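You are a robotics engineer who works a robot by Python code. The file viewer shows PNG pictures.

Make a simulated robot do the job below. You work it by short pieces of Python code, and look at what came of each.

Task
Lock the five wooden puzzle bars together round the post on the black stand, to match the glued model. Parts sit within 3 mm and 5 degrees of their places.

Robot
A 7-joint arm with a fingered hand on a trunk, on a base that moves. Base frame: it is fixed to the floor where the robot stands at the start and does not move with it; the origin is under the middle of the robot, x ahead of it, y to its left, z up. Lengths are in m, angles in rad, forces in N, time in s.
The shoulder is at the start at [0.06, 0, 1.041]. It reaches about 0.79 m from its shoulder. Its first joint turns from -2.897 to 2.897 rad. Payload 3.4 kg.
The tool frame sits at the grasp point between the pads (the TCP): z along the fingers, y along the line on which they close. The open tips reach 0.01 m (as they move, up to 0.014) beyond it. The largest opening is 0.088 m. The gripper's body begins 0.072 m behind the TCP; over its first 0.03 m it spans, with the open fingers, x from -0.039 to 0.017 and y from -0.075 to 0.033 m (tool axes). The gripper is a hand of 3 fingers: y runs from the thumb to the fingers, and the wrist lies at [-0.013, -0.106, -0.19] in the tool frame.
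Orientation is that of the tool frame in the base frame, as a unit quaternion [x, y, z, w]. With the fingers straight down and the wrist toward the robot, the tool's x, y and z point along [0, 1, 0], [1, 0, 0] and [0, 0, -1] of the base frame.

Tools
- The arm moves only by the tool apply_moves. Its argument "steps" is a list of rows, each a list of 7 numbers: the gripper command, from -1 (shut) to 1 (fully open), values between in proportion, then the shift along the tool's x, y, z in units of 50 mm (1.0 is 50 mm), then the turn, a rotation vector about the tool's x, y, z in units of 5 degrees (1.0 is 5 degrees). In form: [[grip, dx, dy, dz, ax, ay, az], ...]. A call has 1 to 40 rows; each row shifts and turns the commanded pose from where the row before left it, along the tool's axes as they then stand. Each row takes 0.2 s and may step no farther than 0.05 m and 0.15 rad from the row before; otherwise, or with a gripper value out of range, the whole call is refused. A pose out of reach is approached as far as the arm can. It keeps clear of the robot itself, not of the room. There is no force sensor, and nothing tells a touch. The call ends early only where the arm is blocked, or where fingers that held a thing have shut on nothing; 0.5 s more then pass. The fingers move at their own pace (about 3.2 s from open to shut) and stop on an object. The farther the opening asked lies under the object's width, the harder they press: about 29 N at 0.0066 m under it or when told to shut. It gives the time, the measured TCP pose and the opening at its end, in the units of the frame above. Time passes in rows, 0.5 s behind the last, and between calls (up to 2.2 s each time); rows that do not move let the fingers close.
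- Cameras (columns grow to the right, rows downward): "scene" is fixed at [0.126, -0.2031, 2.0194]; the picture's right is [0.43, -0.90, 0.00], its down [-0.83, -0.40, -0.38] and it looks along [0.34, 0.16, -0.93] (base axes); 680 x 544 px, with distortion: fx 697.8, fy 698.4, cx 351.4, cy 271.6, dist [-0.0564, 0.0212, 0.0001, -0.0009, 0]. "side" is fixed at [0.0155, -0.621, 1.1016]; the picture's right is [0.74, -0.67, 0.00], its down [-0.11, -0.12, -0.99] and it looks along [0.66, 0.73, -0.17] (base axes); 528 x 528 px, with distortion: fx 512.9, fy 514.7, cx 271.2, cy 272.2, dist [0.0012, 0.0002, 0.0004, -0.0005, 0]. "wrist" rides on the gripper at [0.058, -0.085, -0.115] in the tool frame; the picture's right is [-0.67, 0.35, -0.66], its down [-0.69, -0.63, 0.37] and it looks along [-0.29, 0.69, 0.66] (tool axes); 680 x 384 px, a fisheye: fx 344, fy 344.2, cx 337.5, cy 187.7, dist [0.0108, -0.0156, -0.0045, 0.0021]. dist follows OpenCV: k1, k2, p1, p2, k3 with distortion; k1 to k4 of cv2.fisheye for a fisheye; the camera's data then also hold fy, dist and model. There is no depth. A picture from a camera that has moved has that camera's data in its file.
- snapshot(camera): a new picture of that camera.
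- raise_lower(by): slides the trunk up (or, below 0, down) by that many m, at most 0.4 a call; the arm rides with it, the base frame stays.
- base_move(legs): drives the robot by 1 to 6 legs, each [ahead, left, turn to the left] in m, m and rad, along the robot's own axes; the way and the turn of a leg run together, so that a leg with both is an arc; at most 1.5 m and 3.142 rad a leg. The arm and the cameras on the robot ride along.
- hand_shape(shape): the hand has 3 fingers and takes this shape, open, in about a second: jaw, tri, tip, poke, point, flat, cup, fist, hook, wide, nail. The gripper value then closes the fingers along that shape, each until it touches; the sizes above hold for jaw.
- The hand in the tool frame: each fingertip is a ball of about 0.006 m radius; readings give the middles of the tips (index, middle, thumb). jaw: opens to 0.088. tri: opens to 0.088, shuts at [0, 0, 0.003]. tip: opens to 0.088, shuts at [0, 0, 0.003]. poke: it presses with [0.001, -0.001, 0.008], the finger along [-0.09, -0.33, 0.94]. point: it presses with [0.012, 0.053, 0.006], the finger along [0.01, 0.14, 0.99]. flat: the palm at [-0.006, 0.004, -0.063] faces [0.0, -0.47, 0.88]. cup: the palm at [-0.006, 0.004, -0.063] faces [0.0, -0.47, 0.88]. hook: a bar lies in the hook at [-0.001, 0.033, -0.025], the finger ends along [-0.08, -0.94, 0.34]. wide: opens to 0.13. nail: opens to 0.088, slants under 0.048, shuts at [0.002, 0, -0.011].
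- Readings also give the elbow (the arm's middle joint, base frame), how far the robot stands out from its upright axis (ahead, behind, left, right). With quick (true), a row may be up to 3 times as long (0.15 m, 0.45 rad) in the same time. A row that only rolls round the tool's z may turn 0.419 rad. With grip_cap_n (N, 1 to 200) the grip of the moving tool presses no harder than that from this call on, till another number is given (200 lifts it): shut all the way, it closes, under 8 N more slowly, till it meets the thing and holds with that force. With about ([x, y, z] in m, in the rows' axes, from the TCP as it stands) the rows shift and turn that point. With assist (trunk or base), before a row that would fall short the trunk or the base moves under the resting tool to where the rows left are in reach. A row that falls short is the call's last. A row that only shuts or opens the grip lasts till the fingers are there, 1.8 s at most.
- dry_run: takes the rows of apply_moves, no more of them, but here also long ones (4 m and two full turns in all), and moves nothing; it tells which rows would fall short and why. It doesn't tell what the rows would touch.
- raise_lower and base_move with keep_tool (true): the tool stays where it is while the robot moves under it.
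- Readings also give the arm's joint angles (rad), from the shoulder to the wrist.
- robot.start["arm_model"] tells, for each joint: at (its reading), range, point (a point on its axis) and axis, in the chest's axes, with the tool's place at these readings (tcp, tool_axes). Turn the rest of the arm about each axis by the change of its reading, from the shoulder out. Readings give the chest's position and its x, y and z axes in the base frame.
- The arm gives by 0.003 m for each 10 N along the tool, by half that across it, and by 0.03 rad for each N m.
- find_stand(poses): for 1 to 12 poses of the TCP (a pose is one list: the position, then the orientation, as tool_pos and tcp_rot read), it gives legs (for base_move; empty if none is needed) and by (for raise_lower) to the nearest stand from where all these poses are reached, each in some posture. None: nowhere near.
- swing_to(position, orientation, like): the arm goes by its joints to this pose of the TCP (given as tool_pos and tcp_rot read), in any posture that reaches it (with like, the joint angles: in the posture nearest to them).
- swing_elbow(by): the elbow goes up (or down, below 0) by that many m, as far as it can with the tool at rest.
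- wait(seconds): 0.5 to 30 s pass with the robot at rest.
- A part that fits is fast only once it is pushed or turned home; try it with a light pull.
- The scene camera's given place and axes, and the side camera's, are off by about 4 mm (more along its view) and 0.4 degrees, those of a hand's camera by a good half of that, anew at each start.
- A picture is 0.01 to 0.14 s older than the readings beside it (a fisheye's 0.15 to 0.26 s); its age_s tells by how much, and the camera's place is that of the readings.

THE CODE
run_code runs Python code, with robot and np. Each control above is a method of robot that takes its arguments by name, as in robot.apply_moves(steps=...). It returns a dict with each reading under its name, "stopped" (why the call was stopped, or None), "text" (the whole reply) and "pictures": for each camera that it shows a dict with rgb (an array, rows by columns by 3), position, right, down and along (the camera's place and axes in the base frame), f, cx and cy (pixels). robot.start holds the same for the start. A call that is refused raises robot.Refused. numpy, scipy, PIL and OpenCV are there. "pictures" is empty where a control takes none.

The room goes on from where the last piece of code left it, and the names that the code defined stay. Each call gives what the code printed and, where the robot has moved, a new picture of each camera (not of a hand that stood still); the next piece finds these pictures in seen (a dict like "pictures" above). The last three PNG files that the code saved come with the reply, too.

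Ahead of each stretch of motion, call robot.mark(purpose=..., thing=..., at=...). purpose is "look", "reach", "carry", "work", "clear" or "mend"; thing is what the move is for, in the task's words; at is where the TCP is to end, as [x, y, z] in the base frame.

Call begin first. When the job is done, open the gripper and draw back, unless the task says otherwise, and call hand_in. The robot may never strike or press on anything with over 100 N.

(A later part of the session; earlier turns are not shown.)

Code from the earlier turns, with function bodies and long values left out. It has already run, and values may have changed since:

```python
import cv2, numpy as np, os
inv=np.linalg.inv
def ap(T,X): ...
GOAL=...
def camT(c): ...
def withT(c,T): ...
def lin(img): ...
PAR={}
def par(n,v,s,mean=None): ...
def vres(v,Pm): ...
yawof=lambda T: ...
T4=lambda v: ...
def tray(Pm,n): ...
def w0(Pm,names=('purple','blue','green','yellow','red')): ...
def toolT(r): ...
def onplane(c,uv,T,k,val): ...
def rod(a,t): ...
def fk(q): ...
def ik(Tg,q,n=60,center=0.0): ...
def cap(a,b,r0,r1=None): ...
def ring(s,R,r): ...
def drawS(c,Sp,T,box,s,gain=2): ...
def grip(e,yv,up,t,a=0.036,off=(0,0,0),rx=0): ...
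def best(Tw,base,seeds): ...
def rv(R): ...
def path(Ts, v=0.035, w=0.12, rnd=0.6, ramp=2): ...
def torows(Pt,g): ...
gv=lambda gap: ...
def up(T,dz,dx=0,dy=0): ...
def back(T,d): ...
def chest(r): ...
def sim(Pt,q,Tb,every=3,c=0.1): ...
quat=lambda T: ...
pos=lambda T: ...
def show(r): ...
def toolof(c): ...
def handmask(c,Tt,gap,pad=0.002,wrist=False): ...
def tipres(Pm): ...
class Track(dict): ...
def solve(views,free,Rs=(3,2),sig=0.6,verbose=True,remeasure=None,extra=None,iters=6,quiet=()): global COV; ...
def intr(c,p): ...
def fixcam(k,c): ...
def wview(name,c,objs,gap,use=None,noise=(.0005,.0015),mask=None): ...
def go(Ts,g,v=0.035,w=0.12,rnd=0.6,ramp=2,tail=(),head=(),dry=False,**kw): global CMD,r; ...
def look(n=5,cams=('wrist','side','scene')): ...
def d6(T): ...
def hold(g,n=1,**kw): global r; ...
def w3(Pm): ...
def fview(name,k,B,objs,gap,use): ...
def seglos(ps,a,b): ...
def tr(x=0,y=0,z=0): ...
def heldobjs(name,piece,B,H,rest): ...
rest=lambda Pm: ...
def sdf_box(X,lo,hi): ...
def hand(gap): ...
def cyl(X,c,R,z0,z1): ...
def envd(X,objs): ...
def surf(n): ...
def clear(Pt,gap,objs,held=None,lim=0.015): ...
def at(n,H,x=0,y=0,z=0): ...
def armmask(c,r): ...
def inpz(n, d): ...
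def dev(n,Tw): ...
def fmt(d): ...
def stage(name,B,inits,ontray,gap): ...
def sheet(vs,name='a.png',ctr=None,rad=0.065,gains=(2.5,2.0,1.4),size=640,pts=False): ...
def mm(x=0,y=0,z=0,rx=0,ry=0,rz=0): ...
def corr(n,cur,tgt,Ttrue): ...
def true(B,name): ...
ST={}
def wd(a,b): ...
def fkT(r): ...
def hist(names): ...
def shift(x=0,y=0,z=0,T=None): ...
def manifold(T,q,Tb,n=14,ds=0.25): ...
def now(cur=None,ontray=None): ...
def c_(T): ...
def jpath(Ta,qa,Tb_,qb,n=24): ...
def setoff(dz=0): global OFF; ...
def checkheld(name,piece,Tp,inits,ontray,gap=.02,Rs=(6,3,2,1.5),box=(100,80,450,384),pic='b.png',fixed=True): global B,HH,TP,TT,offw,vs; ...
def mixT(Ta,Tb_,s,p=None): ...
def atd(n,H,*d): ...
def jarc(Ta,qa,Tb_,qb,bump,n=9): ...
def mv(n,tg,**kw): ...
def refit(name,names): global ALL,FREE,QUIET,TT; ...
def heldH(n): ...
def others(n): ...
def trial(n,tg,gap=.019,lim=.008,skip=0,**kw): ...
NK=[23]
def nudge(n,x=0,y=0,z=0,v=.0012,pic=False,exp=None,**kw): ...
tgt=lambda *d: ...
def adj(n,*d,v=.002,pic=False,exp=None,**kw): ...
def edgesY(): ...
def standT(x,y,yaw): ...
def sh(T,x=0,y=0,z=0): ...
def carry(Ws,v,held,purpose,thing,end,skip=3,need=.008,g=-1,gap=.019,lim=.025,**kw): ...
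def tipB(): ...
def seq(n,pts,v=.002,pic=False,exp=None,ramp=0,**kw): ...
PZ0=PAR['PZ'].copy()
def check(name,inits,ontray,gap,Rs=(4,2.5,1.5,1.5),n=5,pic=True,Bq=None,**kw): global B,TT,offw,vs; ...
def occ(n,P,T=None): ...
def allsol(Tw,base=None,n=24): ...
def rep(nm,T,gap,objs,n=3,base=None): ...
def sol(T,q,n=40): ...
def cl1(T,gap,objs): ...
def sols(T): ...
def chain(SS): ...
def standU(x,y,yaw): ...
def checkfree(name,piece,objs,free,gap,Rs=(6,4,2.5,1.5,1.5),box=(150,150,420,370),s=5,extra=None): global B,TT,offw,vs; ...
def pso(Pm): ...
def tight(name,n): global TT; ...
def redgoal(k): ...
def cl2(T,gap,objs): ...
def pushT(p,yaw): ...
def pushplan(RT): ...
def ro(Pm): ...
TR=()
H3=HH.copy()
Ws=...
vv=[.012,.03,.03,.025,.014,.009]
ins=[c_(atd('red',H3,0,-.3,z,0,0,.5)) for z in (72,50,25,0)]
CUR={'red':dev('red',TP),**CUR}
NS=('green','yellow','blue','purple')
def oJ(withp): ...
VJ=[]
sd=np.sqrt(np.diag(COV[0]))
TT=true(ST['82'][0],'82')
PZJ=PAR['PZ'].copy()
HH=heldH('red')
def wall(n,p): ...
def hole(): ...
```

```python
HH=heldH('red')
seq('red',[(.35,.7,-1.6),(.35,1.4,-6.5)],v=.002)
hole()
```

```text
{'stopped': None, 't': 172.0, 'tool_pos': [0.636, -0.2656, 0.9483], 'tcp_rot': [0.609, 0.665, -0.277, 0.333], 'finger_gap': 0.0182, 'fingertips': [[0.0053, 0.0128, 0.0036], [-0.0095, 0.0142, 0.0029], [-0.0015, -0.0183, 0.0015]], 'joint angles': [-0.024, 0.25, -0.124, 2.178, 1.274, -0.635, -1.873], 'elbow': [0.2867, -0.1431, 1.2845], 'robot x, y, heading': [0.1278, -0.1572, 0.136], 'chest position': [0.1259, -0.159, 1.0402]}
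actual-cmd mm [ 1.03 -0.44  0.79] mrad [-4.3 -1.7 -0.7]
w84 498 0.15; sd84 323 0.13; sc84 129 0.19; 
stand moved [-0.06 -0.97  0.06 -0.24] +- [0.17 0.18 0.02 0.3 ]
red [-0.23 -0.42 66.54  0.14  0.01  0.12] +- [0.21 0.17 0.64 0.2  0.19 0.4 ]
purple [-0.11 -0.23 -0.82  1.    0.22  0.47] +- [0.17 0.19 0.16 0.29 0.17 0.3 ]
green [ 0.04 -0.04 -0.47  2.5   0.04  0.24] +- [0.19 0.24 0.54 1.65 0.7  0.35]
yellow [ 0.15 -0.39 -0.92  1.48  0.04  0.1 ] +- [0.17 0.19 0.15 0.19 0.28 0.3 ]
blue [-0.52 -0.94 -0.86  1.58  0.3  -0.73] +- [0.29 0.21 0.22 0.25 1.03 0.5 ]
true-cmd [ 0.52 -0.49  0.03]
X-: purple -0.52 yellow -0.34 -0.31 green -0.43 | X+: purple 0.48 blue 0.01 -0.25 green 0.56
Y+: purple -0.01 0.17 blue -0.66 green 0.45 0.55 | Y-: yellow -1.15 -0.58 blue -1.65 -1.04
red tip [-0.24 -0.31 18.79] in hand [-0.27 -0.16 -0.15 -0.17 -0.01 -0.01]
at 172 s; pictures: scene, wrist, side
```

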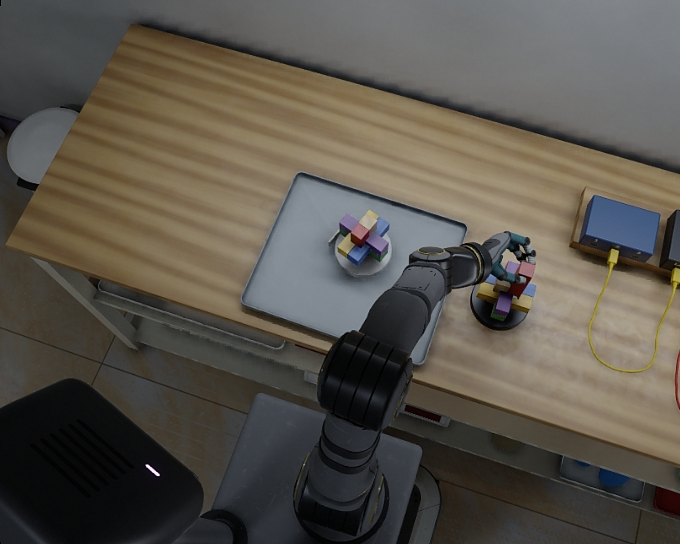

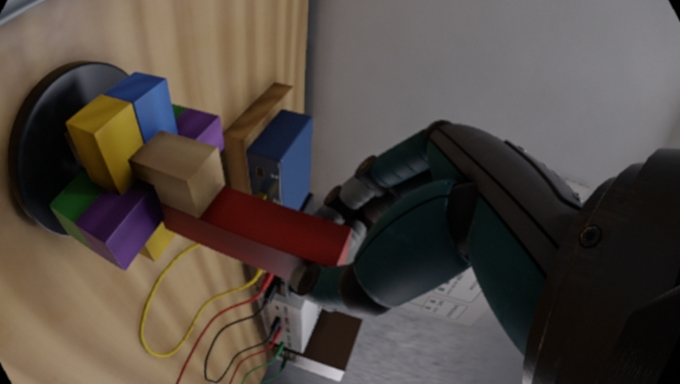

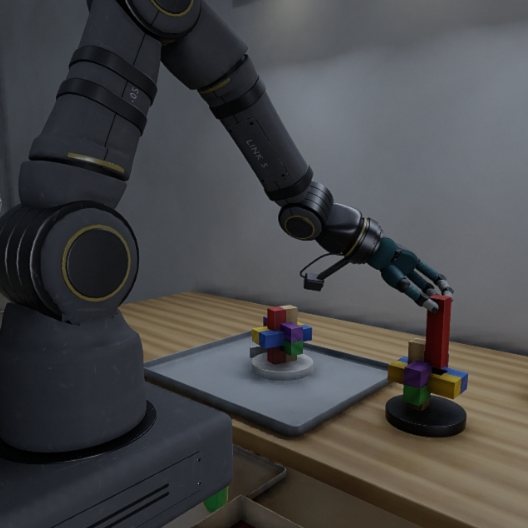

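```python
seq('red',[(.2,-.3,-5),(.2,-.3,-11)],v=.0022)
hole()
```

```text
{'stopped': None, 't': 173.8, 'tool_pos': [0.6366, -0.266, 0.9361], 'tcp_rot': [0.609, 0.665, -0.277, 0.333], 'finger_gap': 0.0182, 'fingertips': [[0.0053, 0.0128, 0.0036], [-0.0095, 0.0142, 0.0029], [-0.0015, -0.0183, 0.0015]], 'joint angles': [-0.023, 0.283, -0.122, 2.18, 1.232, -0.644, -1.815], 'elbow': [0.2902, -0.1398, 1.2815], 'robot x, y, heading': [0.1278, -0.1572, 0.136], 'chest position': [0.1259, -0.159, 1.0403]}
actual-cmd mm [-0.19 -0.76  0.7 ] mrad [-3.9 -0.3 -2.8]
w85 492 0.14; sd85 300 0.15; sc85 114 0.20; 
stand moved [-0.02 -0.91  0.06 -0.2 ] +- [0.19 0.19 0.02 0.3 ]
red [ 0.2  -0.62 56.19 -0.17 -0.12 -0.03] +- [0.2  0.17 1.27 0.23 0.23 0.4 ]
purple [ 0.1  -0.27 -0.82  1.6   0.34  0.42] +- [0.17 0.19 0.15 0.27 0.16 0.3 ]
green [ 0.06 -0.01 -0.52  2.71  0.08  0.2 ] +- [0.19 0.25 0.5  1.64 0.65 0.35]
yellow [ 0.16 -0.46 -0.95  1.42  0.17 -0.11] +- [0.18 0.19 0.16 0.19 0.27 0.31]
blue [-0.43 -1.   -0.88  1.54  0.32 -0.86] +- [0.29 0.21 0.22 0.24 0.99 0.49]
true-cmd [ 0.99 -0.41  0.53]
X-: purple -0.29 yellow -0.31 -0.35 green -0.41 | X+: purple 0.71 blue 0.10 -0.21 green 0.58
Y+: purple -0.16 0.01 blue -0.71 green 0.50 0.58 | Y-: yellow -1.23 -0.69 blue -1.69 -1.10
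red tip [ 0.31 -0.75  8.44] in hand [-0.41 -0.   -0.02 -0.15  0.3  -0.16]
at 174 s; pictures: scene, wrist, side
```

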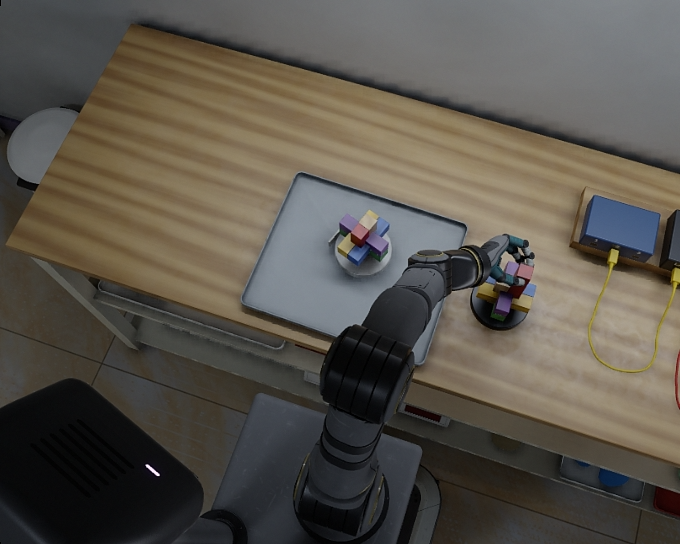

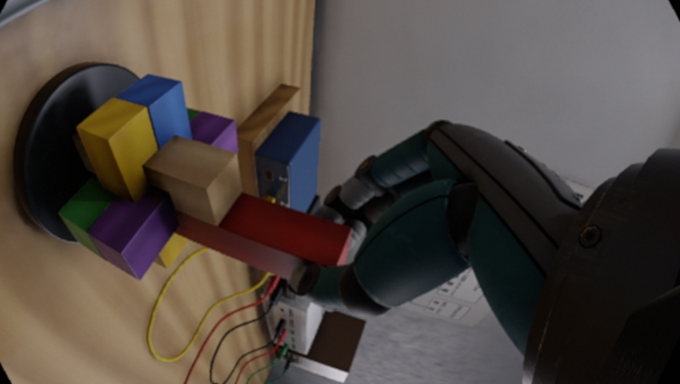

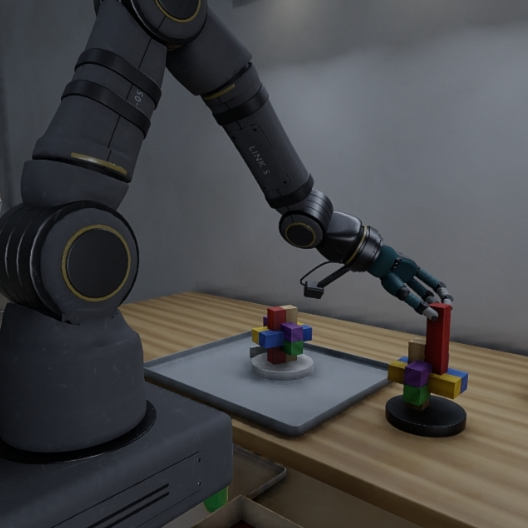

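```python
seq('red',[(-.1,.15,-12)],v=.0025)
hole(); print('via hand',fmt(dev('red',TT@HH)))
```

```text
{'stopped': None, 't': 175.4, 'tool_pos': [0.6379, -0.2658, 0.9245], 'tcp_rot': [0.609, 0.665, -0.277, 0.333], 'finger_gap': 0.0182, 'fingertips': [[0.0053, 0.0128, 0.0036], [-0.0095, 0.0142, 0.0029], [-0.0015, -0.0183, 0.0015]], 'joint angles': [-0.021, 0.321, -0.12, 2.18, 1.189, -0.653, -1.758], 'elbow': [0.2987, -0.136, 1.2765], 'robot x, y, heading': [0.1278, -0.1572, 0.136], 'chest position': [0.1259, -0.159, 1.0402]}
actual-cmd mm [ 0.98 -0.38  0.45] mrad [-3.6 -1.2 -1.7]
w86 493 0.13; sd86 273 0.12; sc86 105 0.19; 
stand moved [-0.01 -0.86  0.06 -0.25] +- [0.17 0.19 0.02 0.29]
red [ 0.87 -0.57 43.4   0.36  0.43  0.16] +- [0.18 0.19 1.45 0.31 0.29 0.4 ]
purple [ 0.26 -0.31 -0.81  1.59  0.34  0.54] +- [0.16 0.2  0.13 0.26 0.15 0.29]
green [ 0.21 -0.07 -0.56  2.45  0.11  0.18] +- [0.17 0.26 0.47 1.6  0.61 0.35]
yellow [ 0.29 -0.52 -0.96  1.47  0.05 -0.18] +- [0.16 0.19 0.15 0.18 0.26 0.29]
blue [ 0.27 -0.88 -1.1   1.58  0.07 -0.8 ] +- [0.32 0.22 0.22 0.23 0.9  0.51]
true-cmd [ 1.83 -0.25  0.63]
X-: purple -0.11 yellow -0.21 -0.27 green -0.25 | X+: purple 0.89 blue 0.75 0.47 green 0.72
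Y+: purple -0.22 -0.01 blue -0.60 green 0.44 0.51 | Y-: yellow -1.31 -0.75 blue -1.59 -0.98
red tip [ 0.51 -0.27 -4.35] in hand [ 0.48  0.11 -0.13 -0.18 -0.22  0.41]
via hand [ 0.98 -0.45 43.88  0.14  0.02 -0.02]
at 175 s; pictures: scene, wrist, side
```

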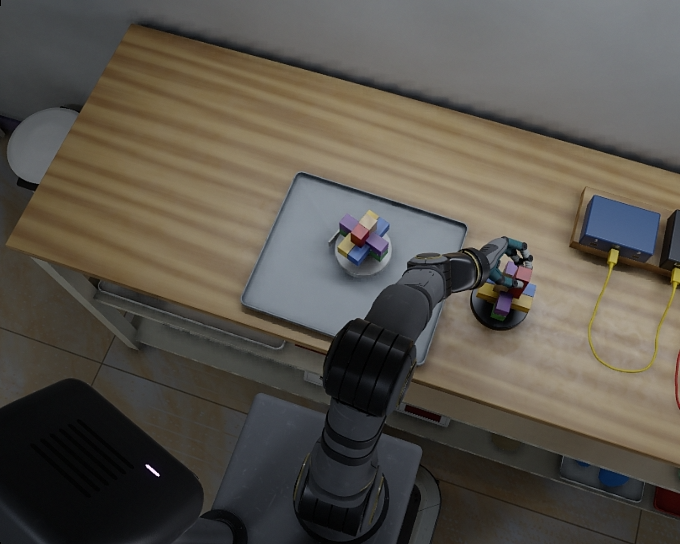

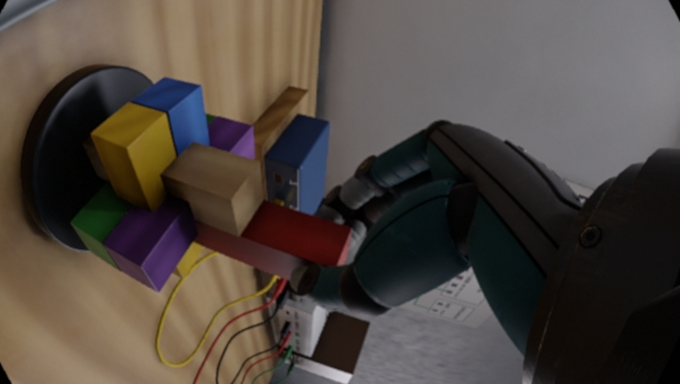

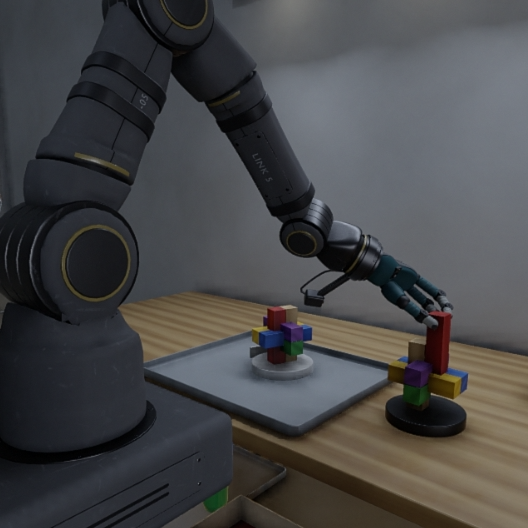

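```python
seq('red',[(-.75,.05,-3),(-1.05,.1,-12.5)],v=.0025)
hole(); print('via hand',fmt(dev('red',TT@HH)))
```

```text
{'stopped': None, 't': 177.0, 'tool_pos': [0.6358, -0.266, 0.9122], 'tcp_rot': [0.609, 0.665, -0.277, 0.333], 'finger_gap': 0.0182, 'fingertips': [[0.0053, 0.0128, 0.0036], [-0.0095, 0.0142, 0.0029], [-0.0015, -0.0183, 0.0015]], 'joint angles': [-0.019, 0.354, -0.119, 2.187, 1.143, -0.668, -1.695], 'elbow': [0.3081, -0.1382, 1.2743], 'robot x, y, heading': [0.1278, -0.1572, 0.136], 'chest position': [0.126, -0.159, 1.0403]}
actual-cmd mm [ 1.47 -1.04  0.49] mrad [-2.8 -3.5 -1.9]
w87 459 0.13; sd87 252 0.14; sc87 98 0.19; 
stand moved [ 0.11 -0.86  0.06 -0.12] +- [0.2  0.19 0.02 0.32]
red [-0.47 -0.4  31.76  0.52 -0.37 -0.08] +- [0.23 0.22 1.55 0.44 0.42 0.49]
purple [-0.01 -0.32 -0.68  2.27 -0.17 -0.53] +- [0.18 0.2  0.13 0.25 0.15 0.32]
green [ 0.03 -0.32 -0.56  2.75 -0.03 -0.52] +- [0.19 0.35 0.43 1.59 0.57 0.44]
yellow [ 0.1  -0.39 -0.95  1.39  0.04 -0.74] +- [0.19 0.21 0.16 0.19 0.27 0.34]
blue [ 0.21 -0.84 -1.06  1.59  0.09 -1.7 ] +- [0.31 0.22 0.2  0.22 0.85 0.54]
true-cmd [ 1.16 -0.37  0.59]
X-: purple -0.60 yellow -0.42 -0.68 green -0.53 | X+: purple 0.40 blue 0.66 0.07 green 0.48
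Y+: purple -0.16 -0.36 blue -0.47 green 0.33 0.13 | Y-: yellow -1.23 -0.70 blue -1.45 -0.84
red tip [ -0.16   0.04 -15.98] in hand [-0.43 -0.35 -0.06 -0.07 -0.34 -0.25]
via hand [-0.81 -0.33 31.33  0.18 -0.12 -0.14]
at 177 s; pictures: scene, wrist, side
```

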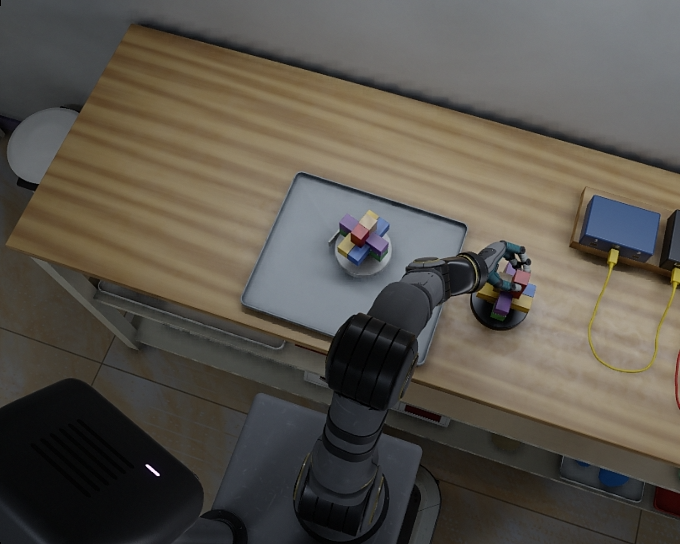

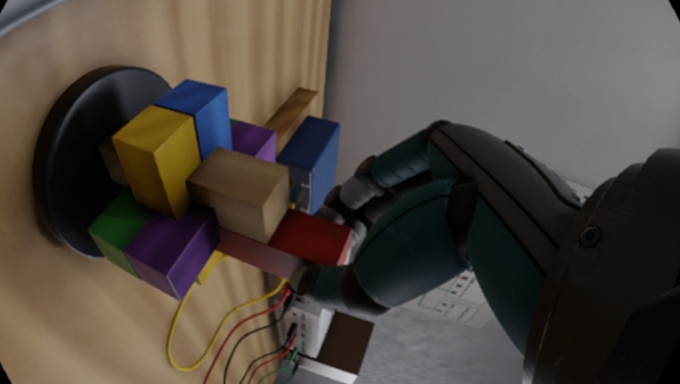

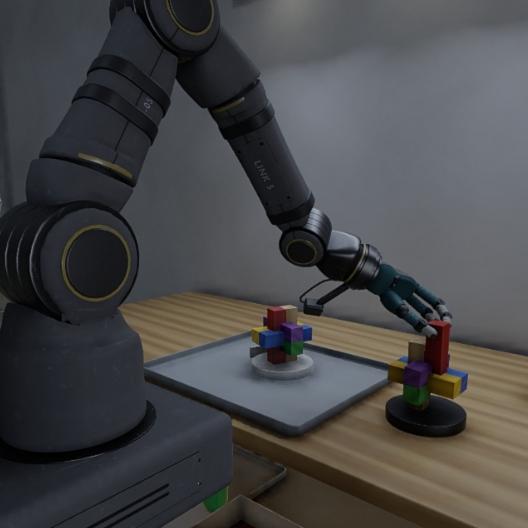

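```python
seq('red',[(.45,0,-3),(.5,0,-14)],v=.003,pic=True)
hole(); print('via hand',fmt(dev('red',TT@HH)))
```

```text
{'stopped': None, 't': 178.5, 'tool_pos': [0.6369, -0.2679, 0.8968], 'tcp_rot': [0.609, 0.665, -0.277, 0.333], 'finger_gap': 0.0182, 'fingertips': [[0.0053, 0.0128, 0.0036], [-0.0095, 0.0142, 0.0029], [-0.0015, -0.0183, 0.0015]], 'joint angles': [-0.014, 0.4, -0.117, 2.183, 1.094, -0.684, -1.63], 'elbow': [0.318, -0.1352, 1.2656], 'robot x, y, heading': [0.1278, -0.1572, 0.136], 'chest position': [0.126, -0.159, 1.0403]}
actual-cmd mm [ 1.36 -1.86  1.41] mrad [-3.  -4.7 -1.4]
w88 439 0.13; sd88 243 0.12; sc88 91 0.27; 
stand moved [ 0.17 -0.69  0.06  0.  ] +- [0.22 0.21 0.02 0.33]
red [-0.04 -1.08 16.23  0.81 -0.42 -1.45] +- [0.34 0.28 1.25 0.43 0.69 0.99]
purple [-0.07 -0.39 -0.74 -0.38 -0.24 -0.78] +- [0.19 0.22 0.12 0.26 0.14 0.32]
green [-0.09 -0.35 -0.77  2.74  0.02 -0.85] +- [0.19 0.36 0.4  1.48 0.54 0.43]
yellow [-0.04 -0.48 -1.07  1.21  0.08 -1.2 ] +- [0.21 0.21 0.15 0.18 0.27 0.35]
blue [ 0.29 -0.95 -1.2   1.5  -0.04 -2.14] +- [0.31 0.23 0.19 0.2  0.7  0.56]
true-cmd [ 0.81 -0.8   0.31]
X-: purple -0.70 yellow -0.57 -0.99 green -0.68 | X+: purple 0.30 blue 0.71 -0.04 green 0.32
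Y+: purple 0.33 0.04 blue -0.52 green 0.36 0.03 | Y-: yellow -1.32 -0.86 blue -1.49 -0.92
red tip [  0.33  -0.41 -31.51] in hand [ 0.82 -0.75 -0.19  1.23 -0.66 -0.25]
via hand [-0.79 -0.89 17.05  0.16 -0.17 -0.22]
at 179 s; pictures: scene, wrist, side, a.png
```

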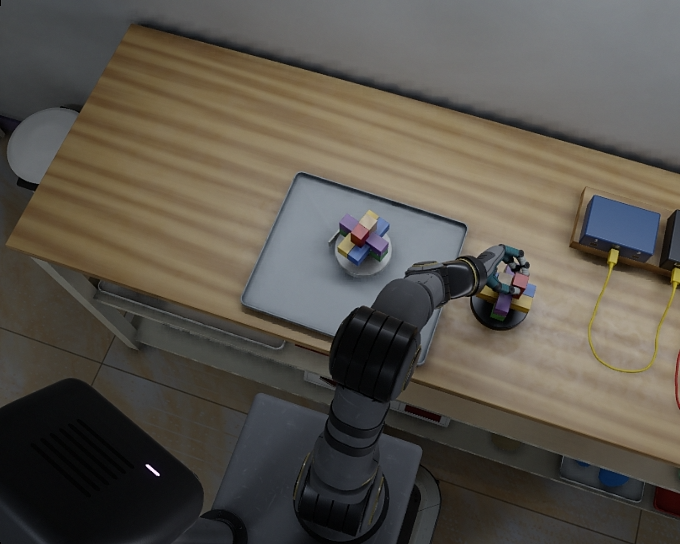

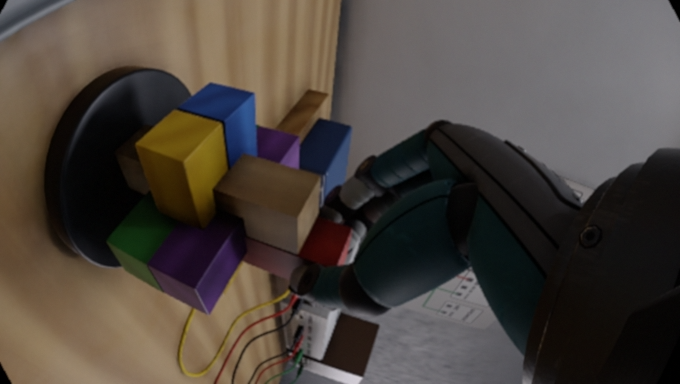

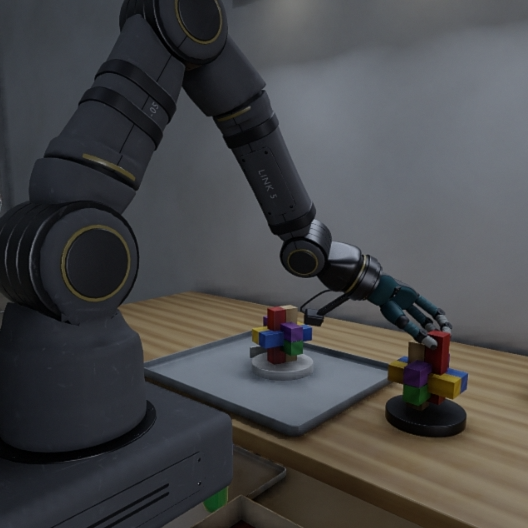

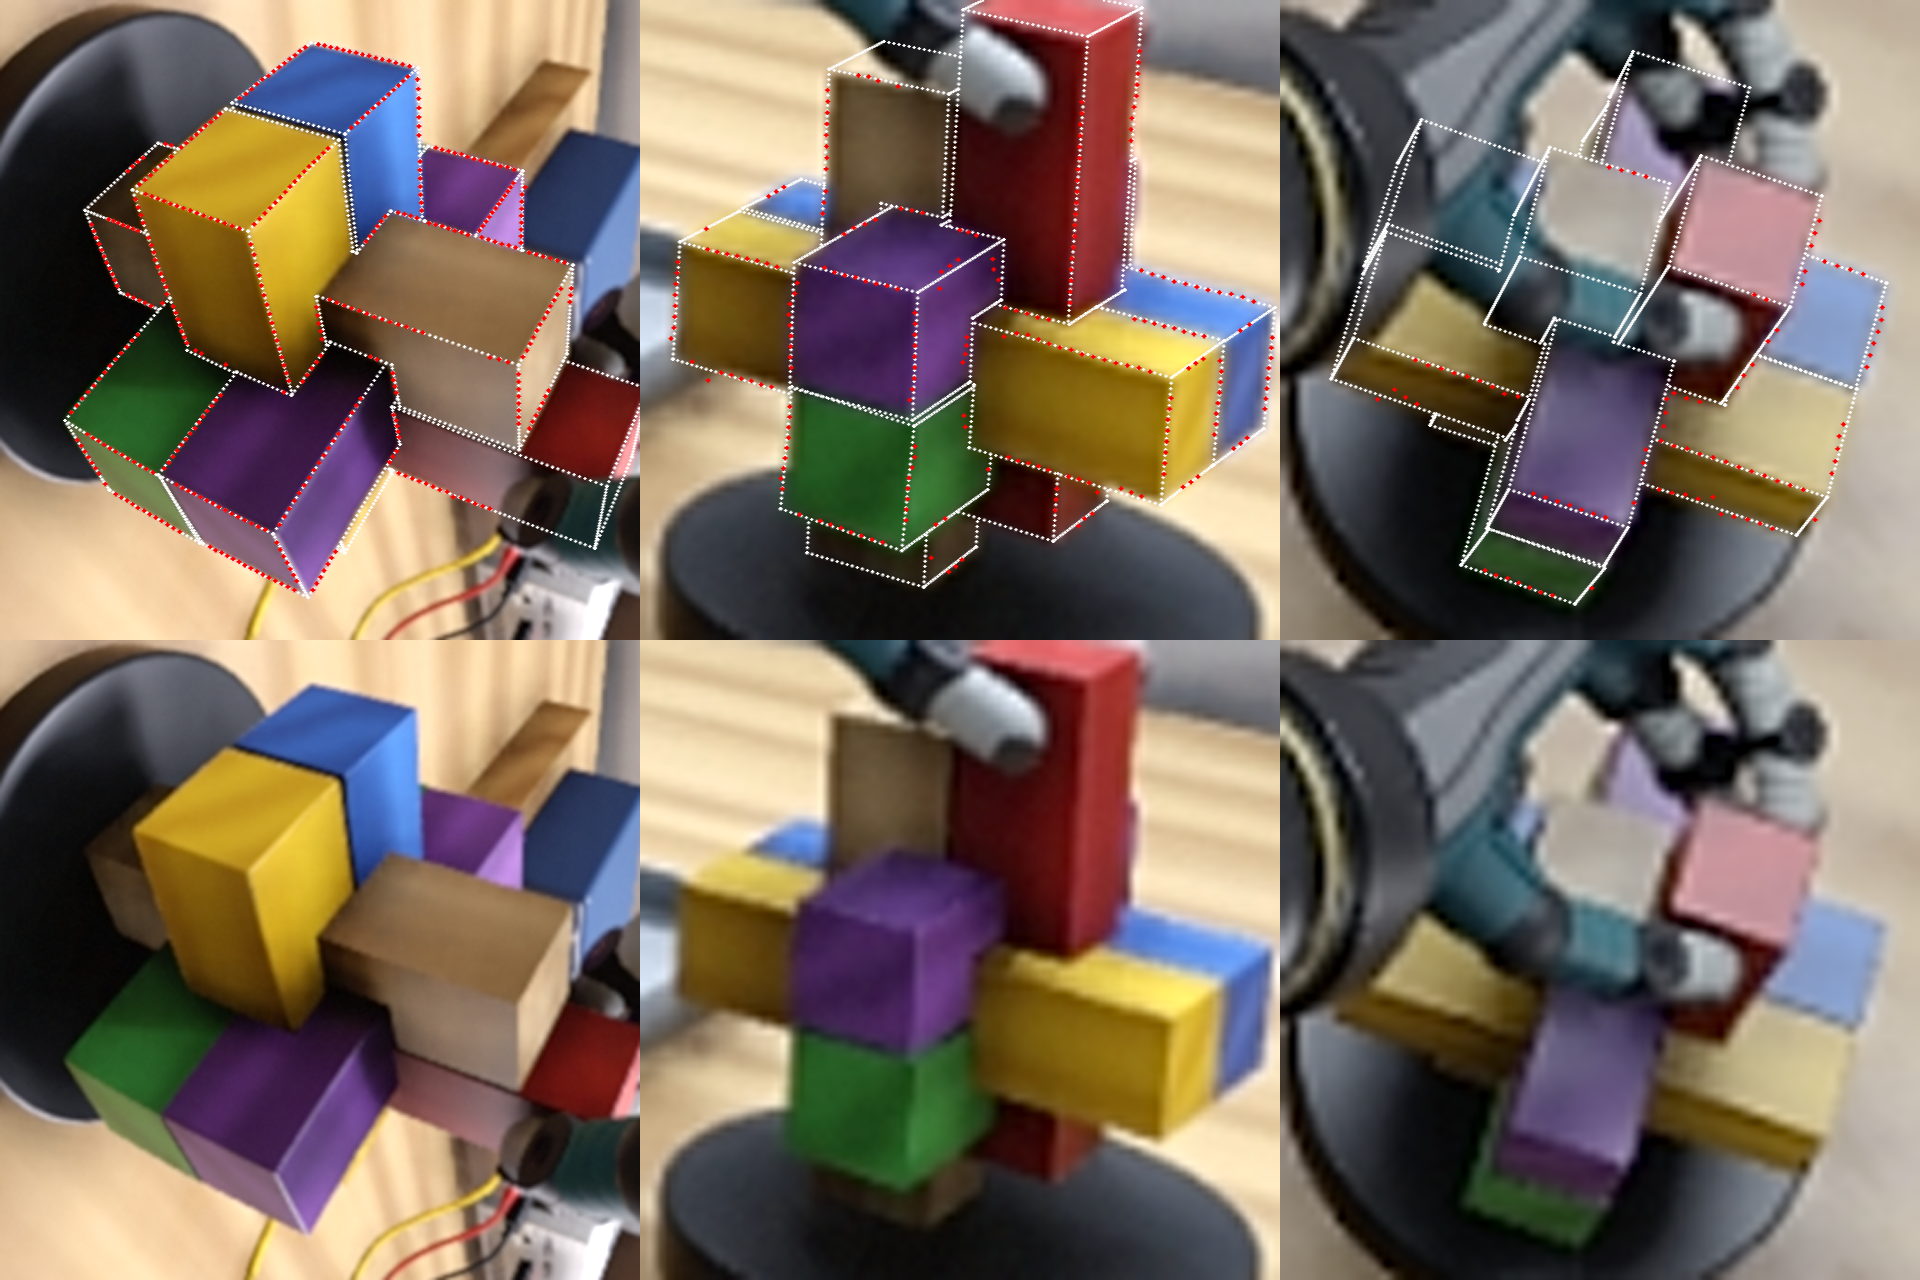

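```python
CUR['red']=dev('red',TT@HH)
clear([TT,sh(TT,.4,.3,-10),sh(TT,.4,.3,-17)],.02,others('red'),lim=.012)
seq('red',[(.4,.3,-3),(.45,.35,-10)],v=.003,pic=True)
hole(); print('via hand',fmt(dev('red',TT@HH)))
```

```text
hand-post4 0.7 mm at 1.00 [  0. -19.  -5.]
    hand-purple0 3.3 mm at 1.00 [ 5. 16.  2.]
{'stopped': None, 't': 180.1, 'tool_pos': [0.6366, -0.2665, 0.8871], 'tcp_rot': [0.609, 0.665, -0.277, 0.333], 'finger_gap': 0.0182, 'fingertips': [[0.0053, 0.0128, 0.0036], [-0.0095, 0.0142, 0.0029], [-0.0015, -0.0183, 0.0015]], 'joint angles': [-0.012, 0.433, -0.113, 2.182, 1.065, -0.698, -1.588], 'elbow': [0.3266, -0.1335, 1.2627], 'robot x, y, heading': [0.1278, -0.1572, 0.136], 'chest position': [0.126, -0.159, 1.0402]}
actual-cmd mm [-0.65 -2.93 -0.06] mrad [-3.1 -2.7 -1.9]
w89 414 0.14; sd89 231 0.12; sc89 74 0.19; 
stand moved [ 0.28 -0.51  0.06 -0.05] +- [0.25 0.23 0.02 0.34]
red [-0.34 -0.97  6.06  0.49 -0.59 -1.25] +- [0.47 0.28 0.97 0.47 0.97 0.94]
purple [-0.21 -0.41 -0.61  1.27 -0.33 -0.74] +- [0.22 0.23 0.14 0.25 0.15 0.33]
green [-0.23 -0.38 -0.73  2.3  -0.13 -0.81] +- [0.21 0.34 0.37 1.33 0.51 0.41]
yellow [-0.12 -0.61 -1.08  1.07  0.13 -1.46] +- [0.22 0.23 0.15 0.19 0.29 0.36]
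blue [ 0.43 -1.07 -1.12  1.5  -0.28 -2.18] +- [0.32 0.24 0.18 0.21 0.66 0.58]
true-cmd [ 0.13 -0.99 -0.44]
X-: purple -0.85 yellow -0.65 -1.15 green -0.84 | X+: purple 0.15 blue 0.79 0.03 green 0.19
Y+: purple -0.01 -0.30 blue -0.62 green 0.31 0.00 | Y-: yellow -1.45 -1.04 blue -1.60 -1.03
red tip [  0.16  -0.57 -41.69] in hand [ 0.24 -0.84 -0.23  1.06 -0.25 -0.48]
via hand [-1.19 -0.74  6.29  0.25 -0.12 -0.18]
at 180 s; pictures: scene, wrist, side, a.png
```

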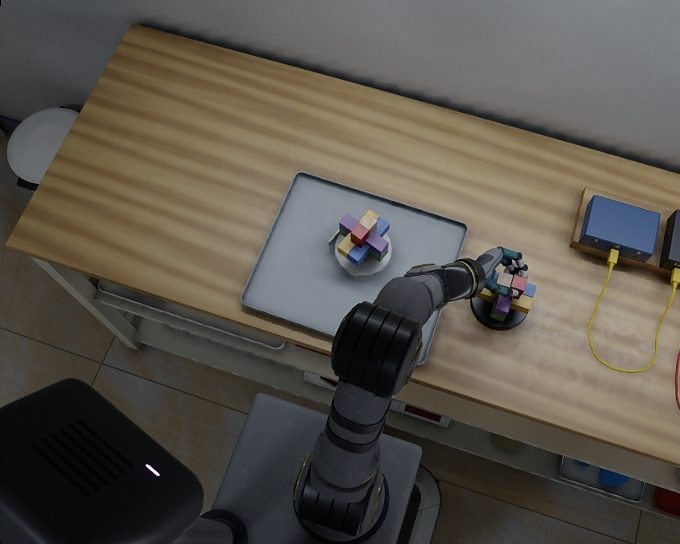

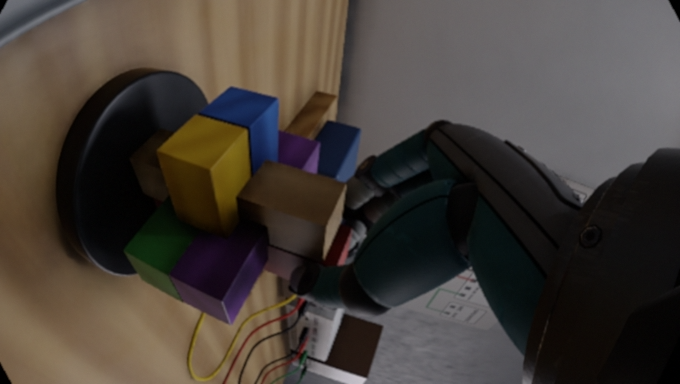

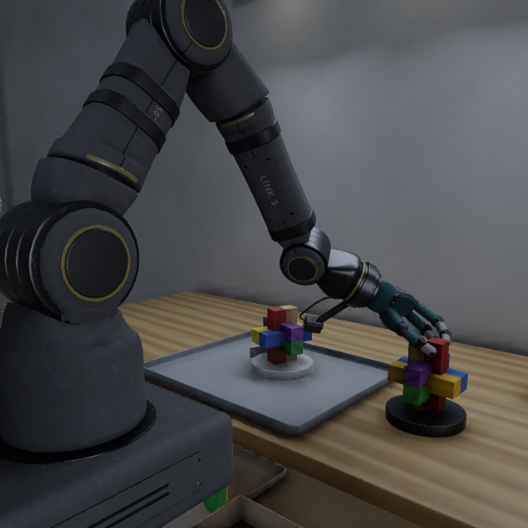

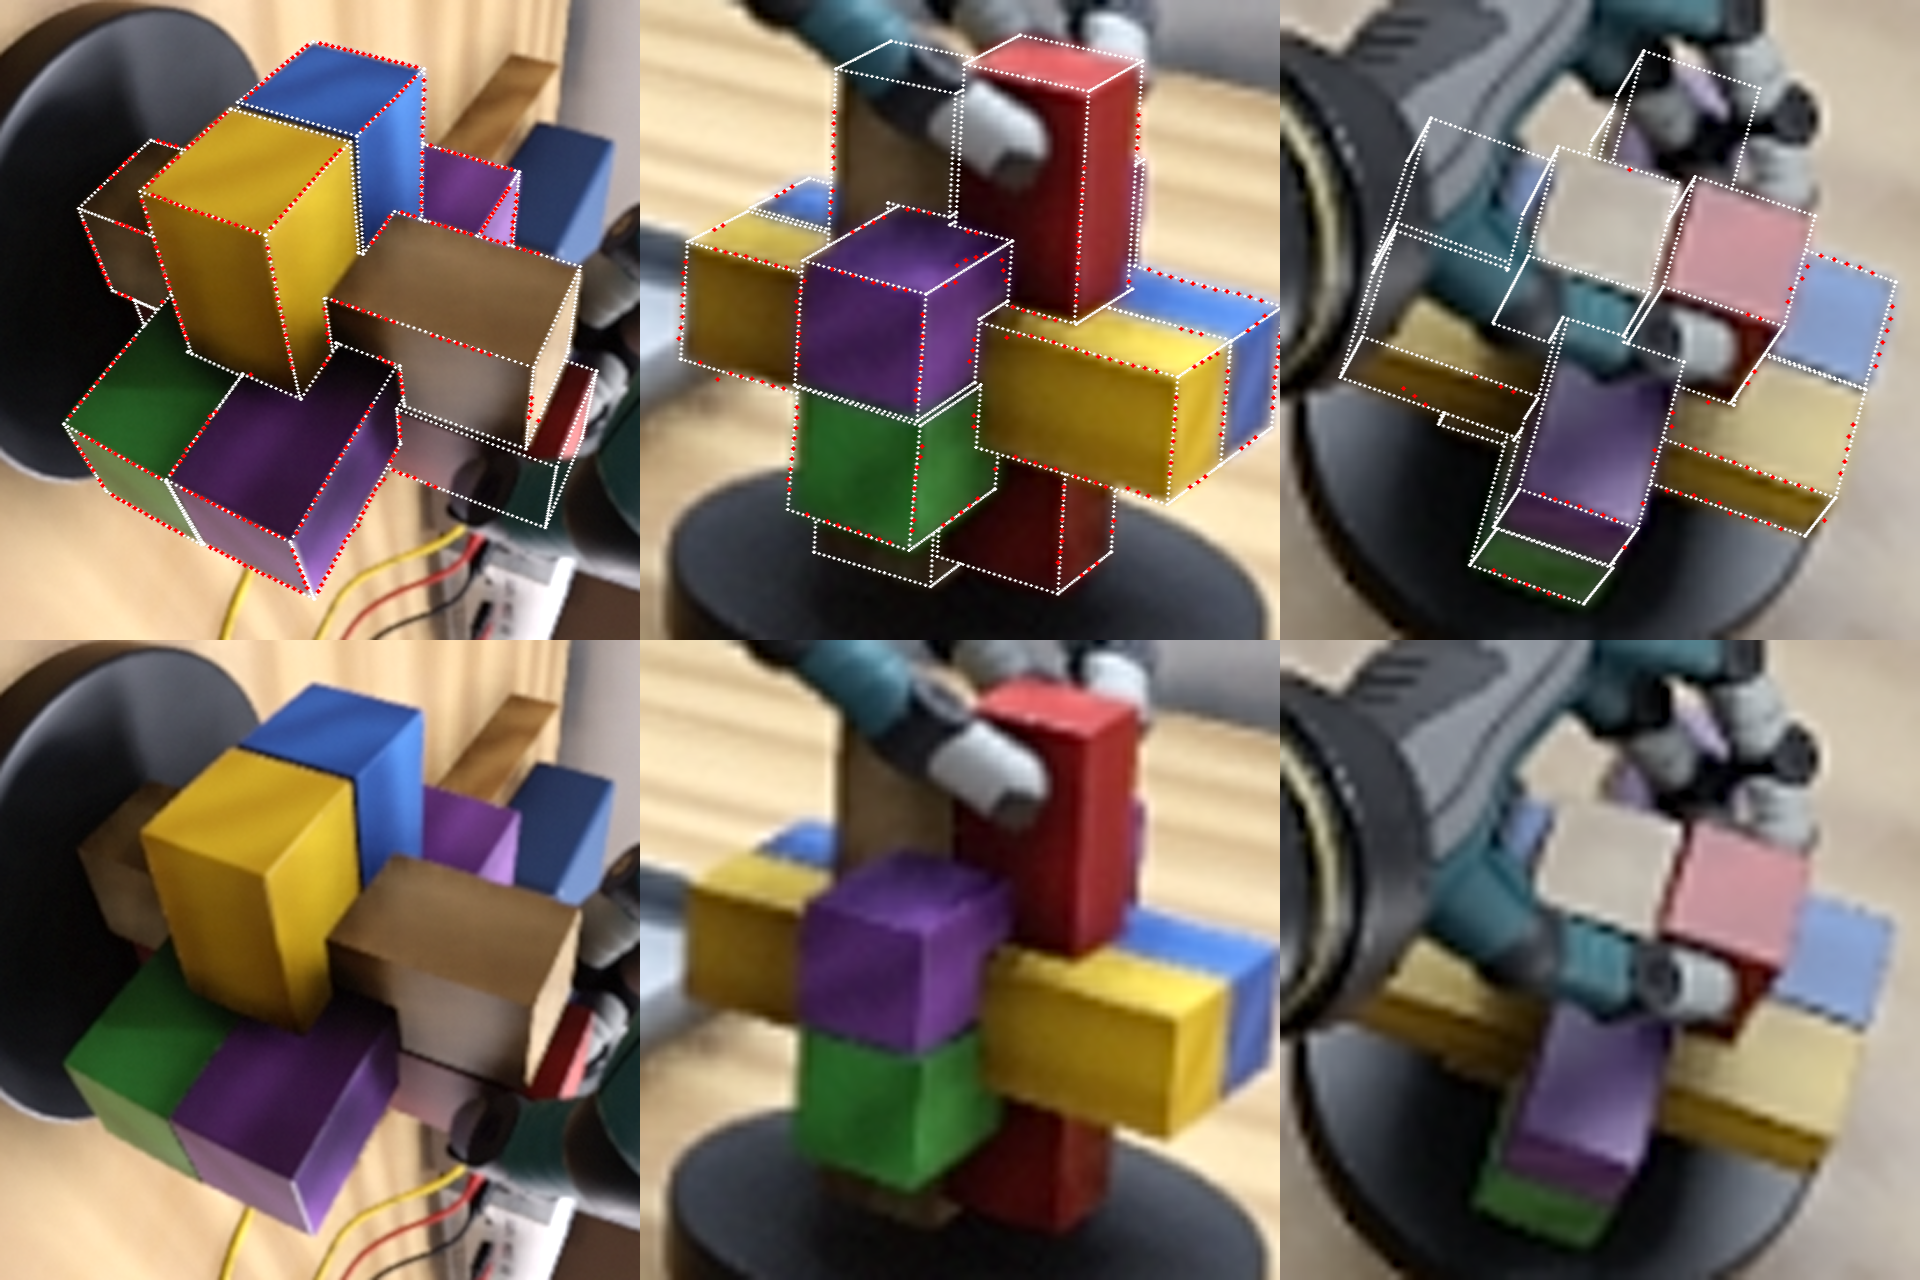

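```python
par('PZ',PZJ,[.001,.001,.00002,.012])
seq('red',[(.3,.1,-6.3)],v=.002,pic=True,ramp=1)
hole(); print('via hand',fmt(dev('red',TT@HH)))
```

```text
{'stopped': None, 't': 181.6, 'tool_pos': [0.637, -0.265, 0.8813], 'tcp_rot': [0.609, 0.665, -0.277, 0.333], 'finger_gap': 0.0182, 'fingertips': [[0.0042, 0.0125, 0.0027], [-0.0095, 0.0142, 0.0029], [-0.0015, -0.0183, 0.0015]], 'joint angles': [-0.014, 0.452, -0.11, 2.178, 1.052, -0.707, -1.567], 'elbow': [0.331, -0.1376, 1.2607], 'robot x, y, heading': [0.1278, -0.1572, 0.136], 'chest position': [0.126, -0.159, 1.0403]}
actual-cmd mm [-0.1  -1.93  0.69] mrad [-4.1 -1.1 -1.3]
w90 407 0.14; sd90 218 0.11; sc90 73 0.20; 
stand moved [ 0.32 -0.56  0.05  0.24] +- [0.27 0.25 0.02 0.38]
red [-0.31 -0.57  1.2   0.17 -0.41 -1.25] +- [0.73 0.36 1.   0.59 1.2  1.21]
purple [-0.52 -0.28 -0.33  1.06  0.25 -0.98] +- [0.27 0.27 0.17 0.25 0.16 0.37]
green [-0.59 -0.48 -0.67  2.16  0.06 -1.1 ] +- [0.27 0.35 0.36 1.26 0.49 0.44]
yellow [-0.33 -0.52 -0.99  1.27  0.08 -1.35] +- [0.25 0.26 0.16 0.19 0.28 0.38]
blue [ 0.22 -0.91 -1.12  1.39  0.05 -2.41] +- [0.34 0.27 0.18 0.19 0.47 0.41]
true-cmd [-0.    0.19  0.36]
X-: purple -1.07 yellow -0.87 -1.34 green -1.20 | X+: purple -0.08 blue 0.64 -0.20 green -0.21
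Y+: purple 0.20 -0.17 blue -0.43 green 0.27 -0.16 | Y-: yellow -1.40 -0.91 blue -1.40 -0.87
red tip [  0.04  -0.43 -46.55] in hand [-0.4  -0.71 -1.13  0.79  0.03 -0.38]
via hand [-1.01  0.58  0.81  0.2  -0.04 -0.46]
at 182 s; pictures: scene, wrist, side, a.png
```

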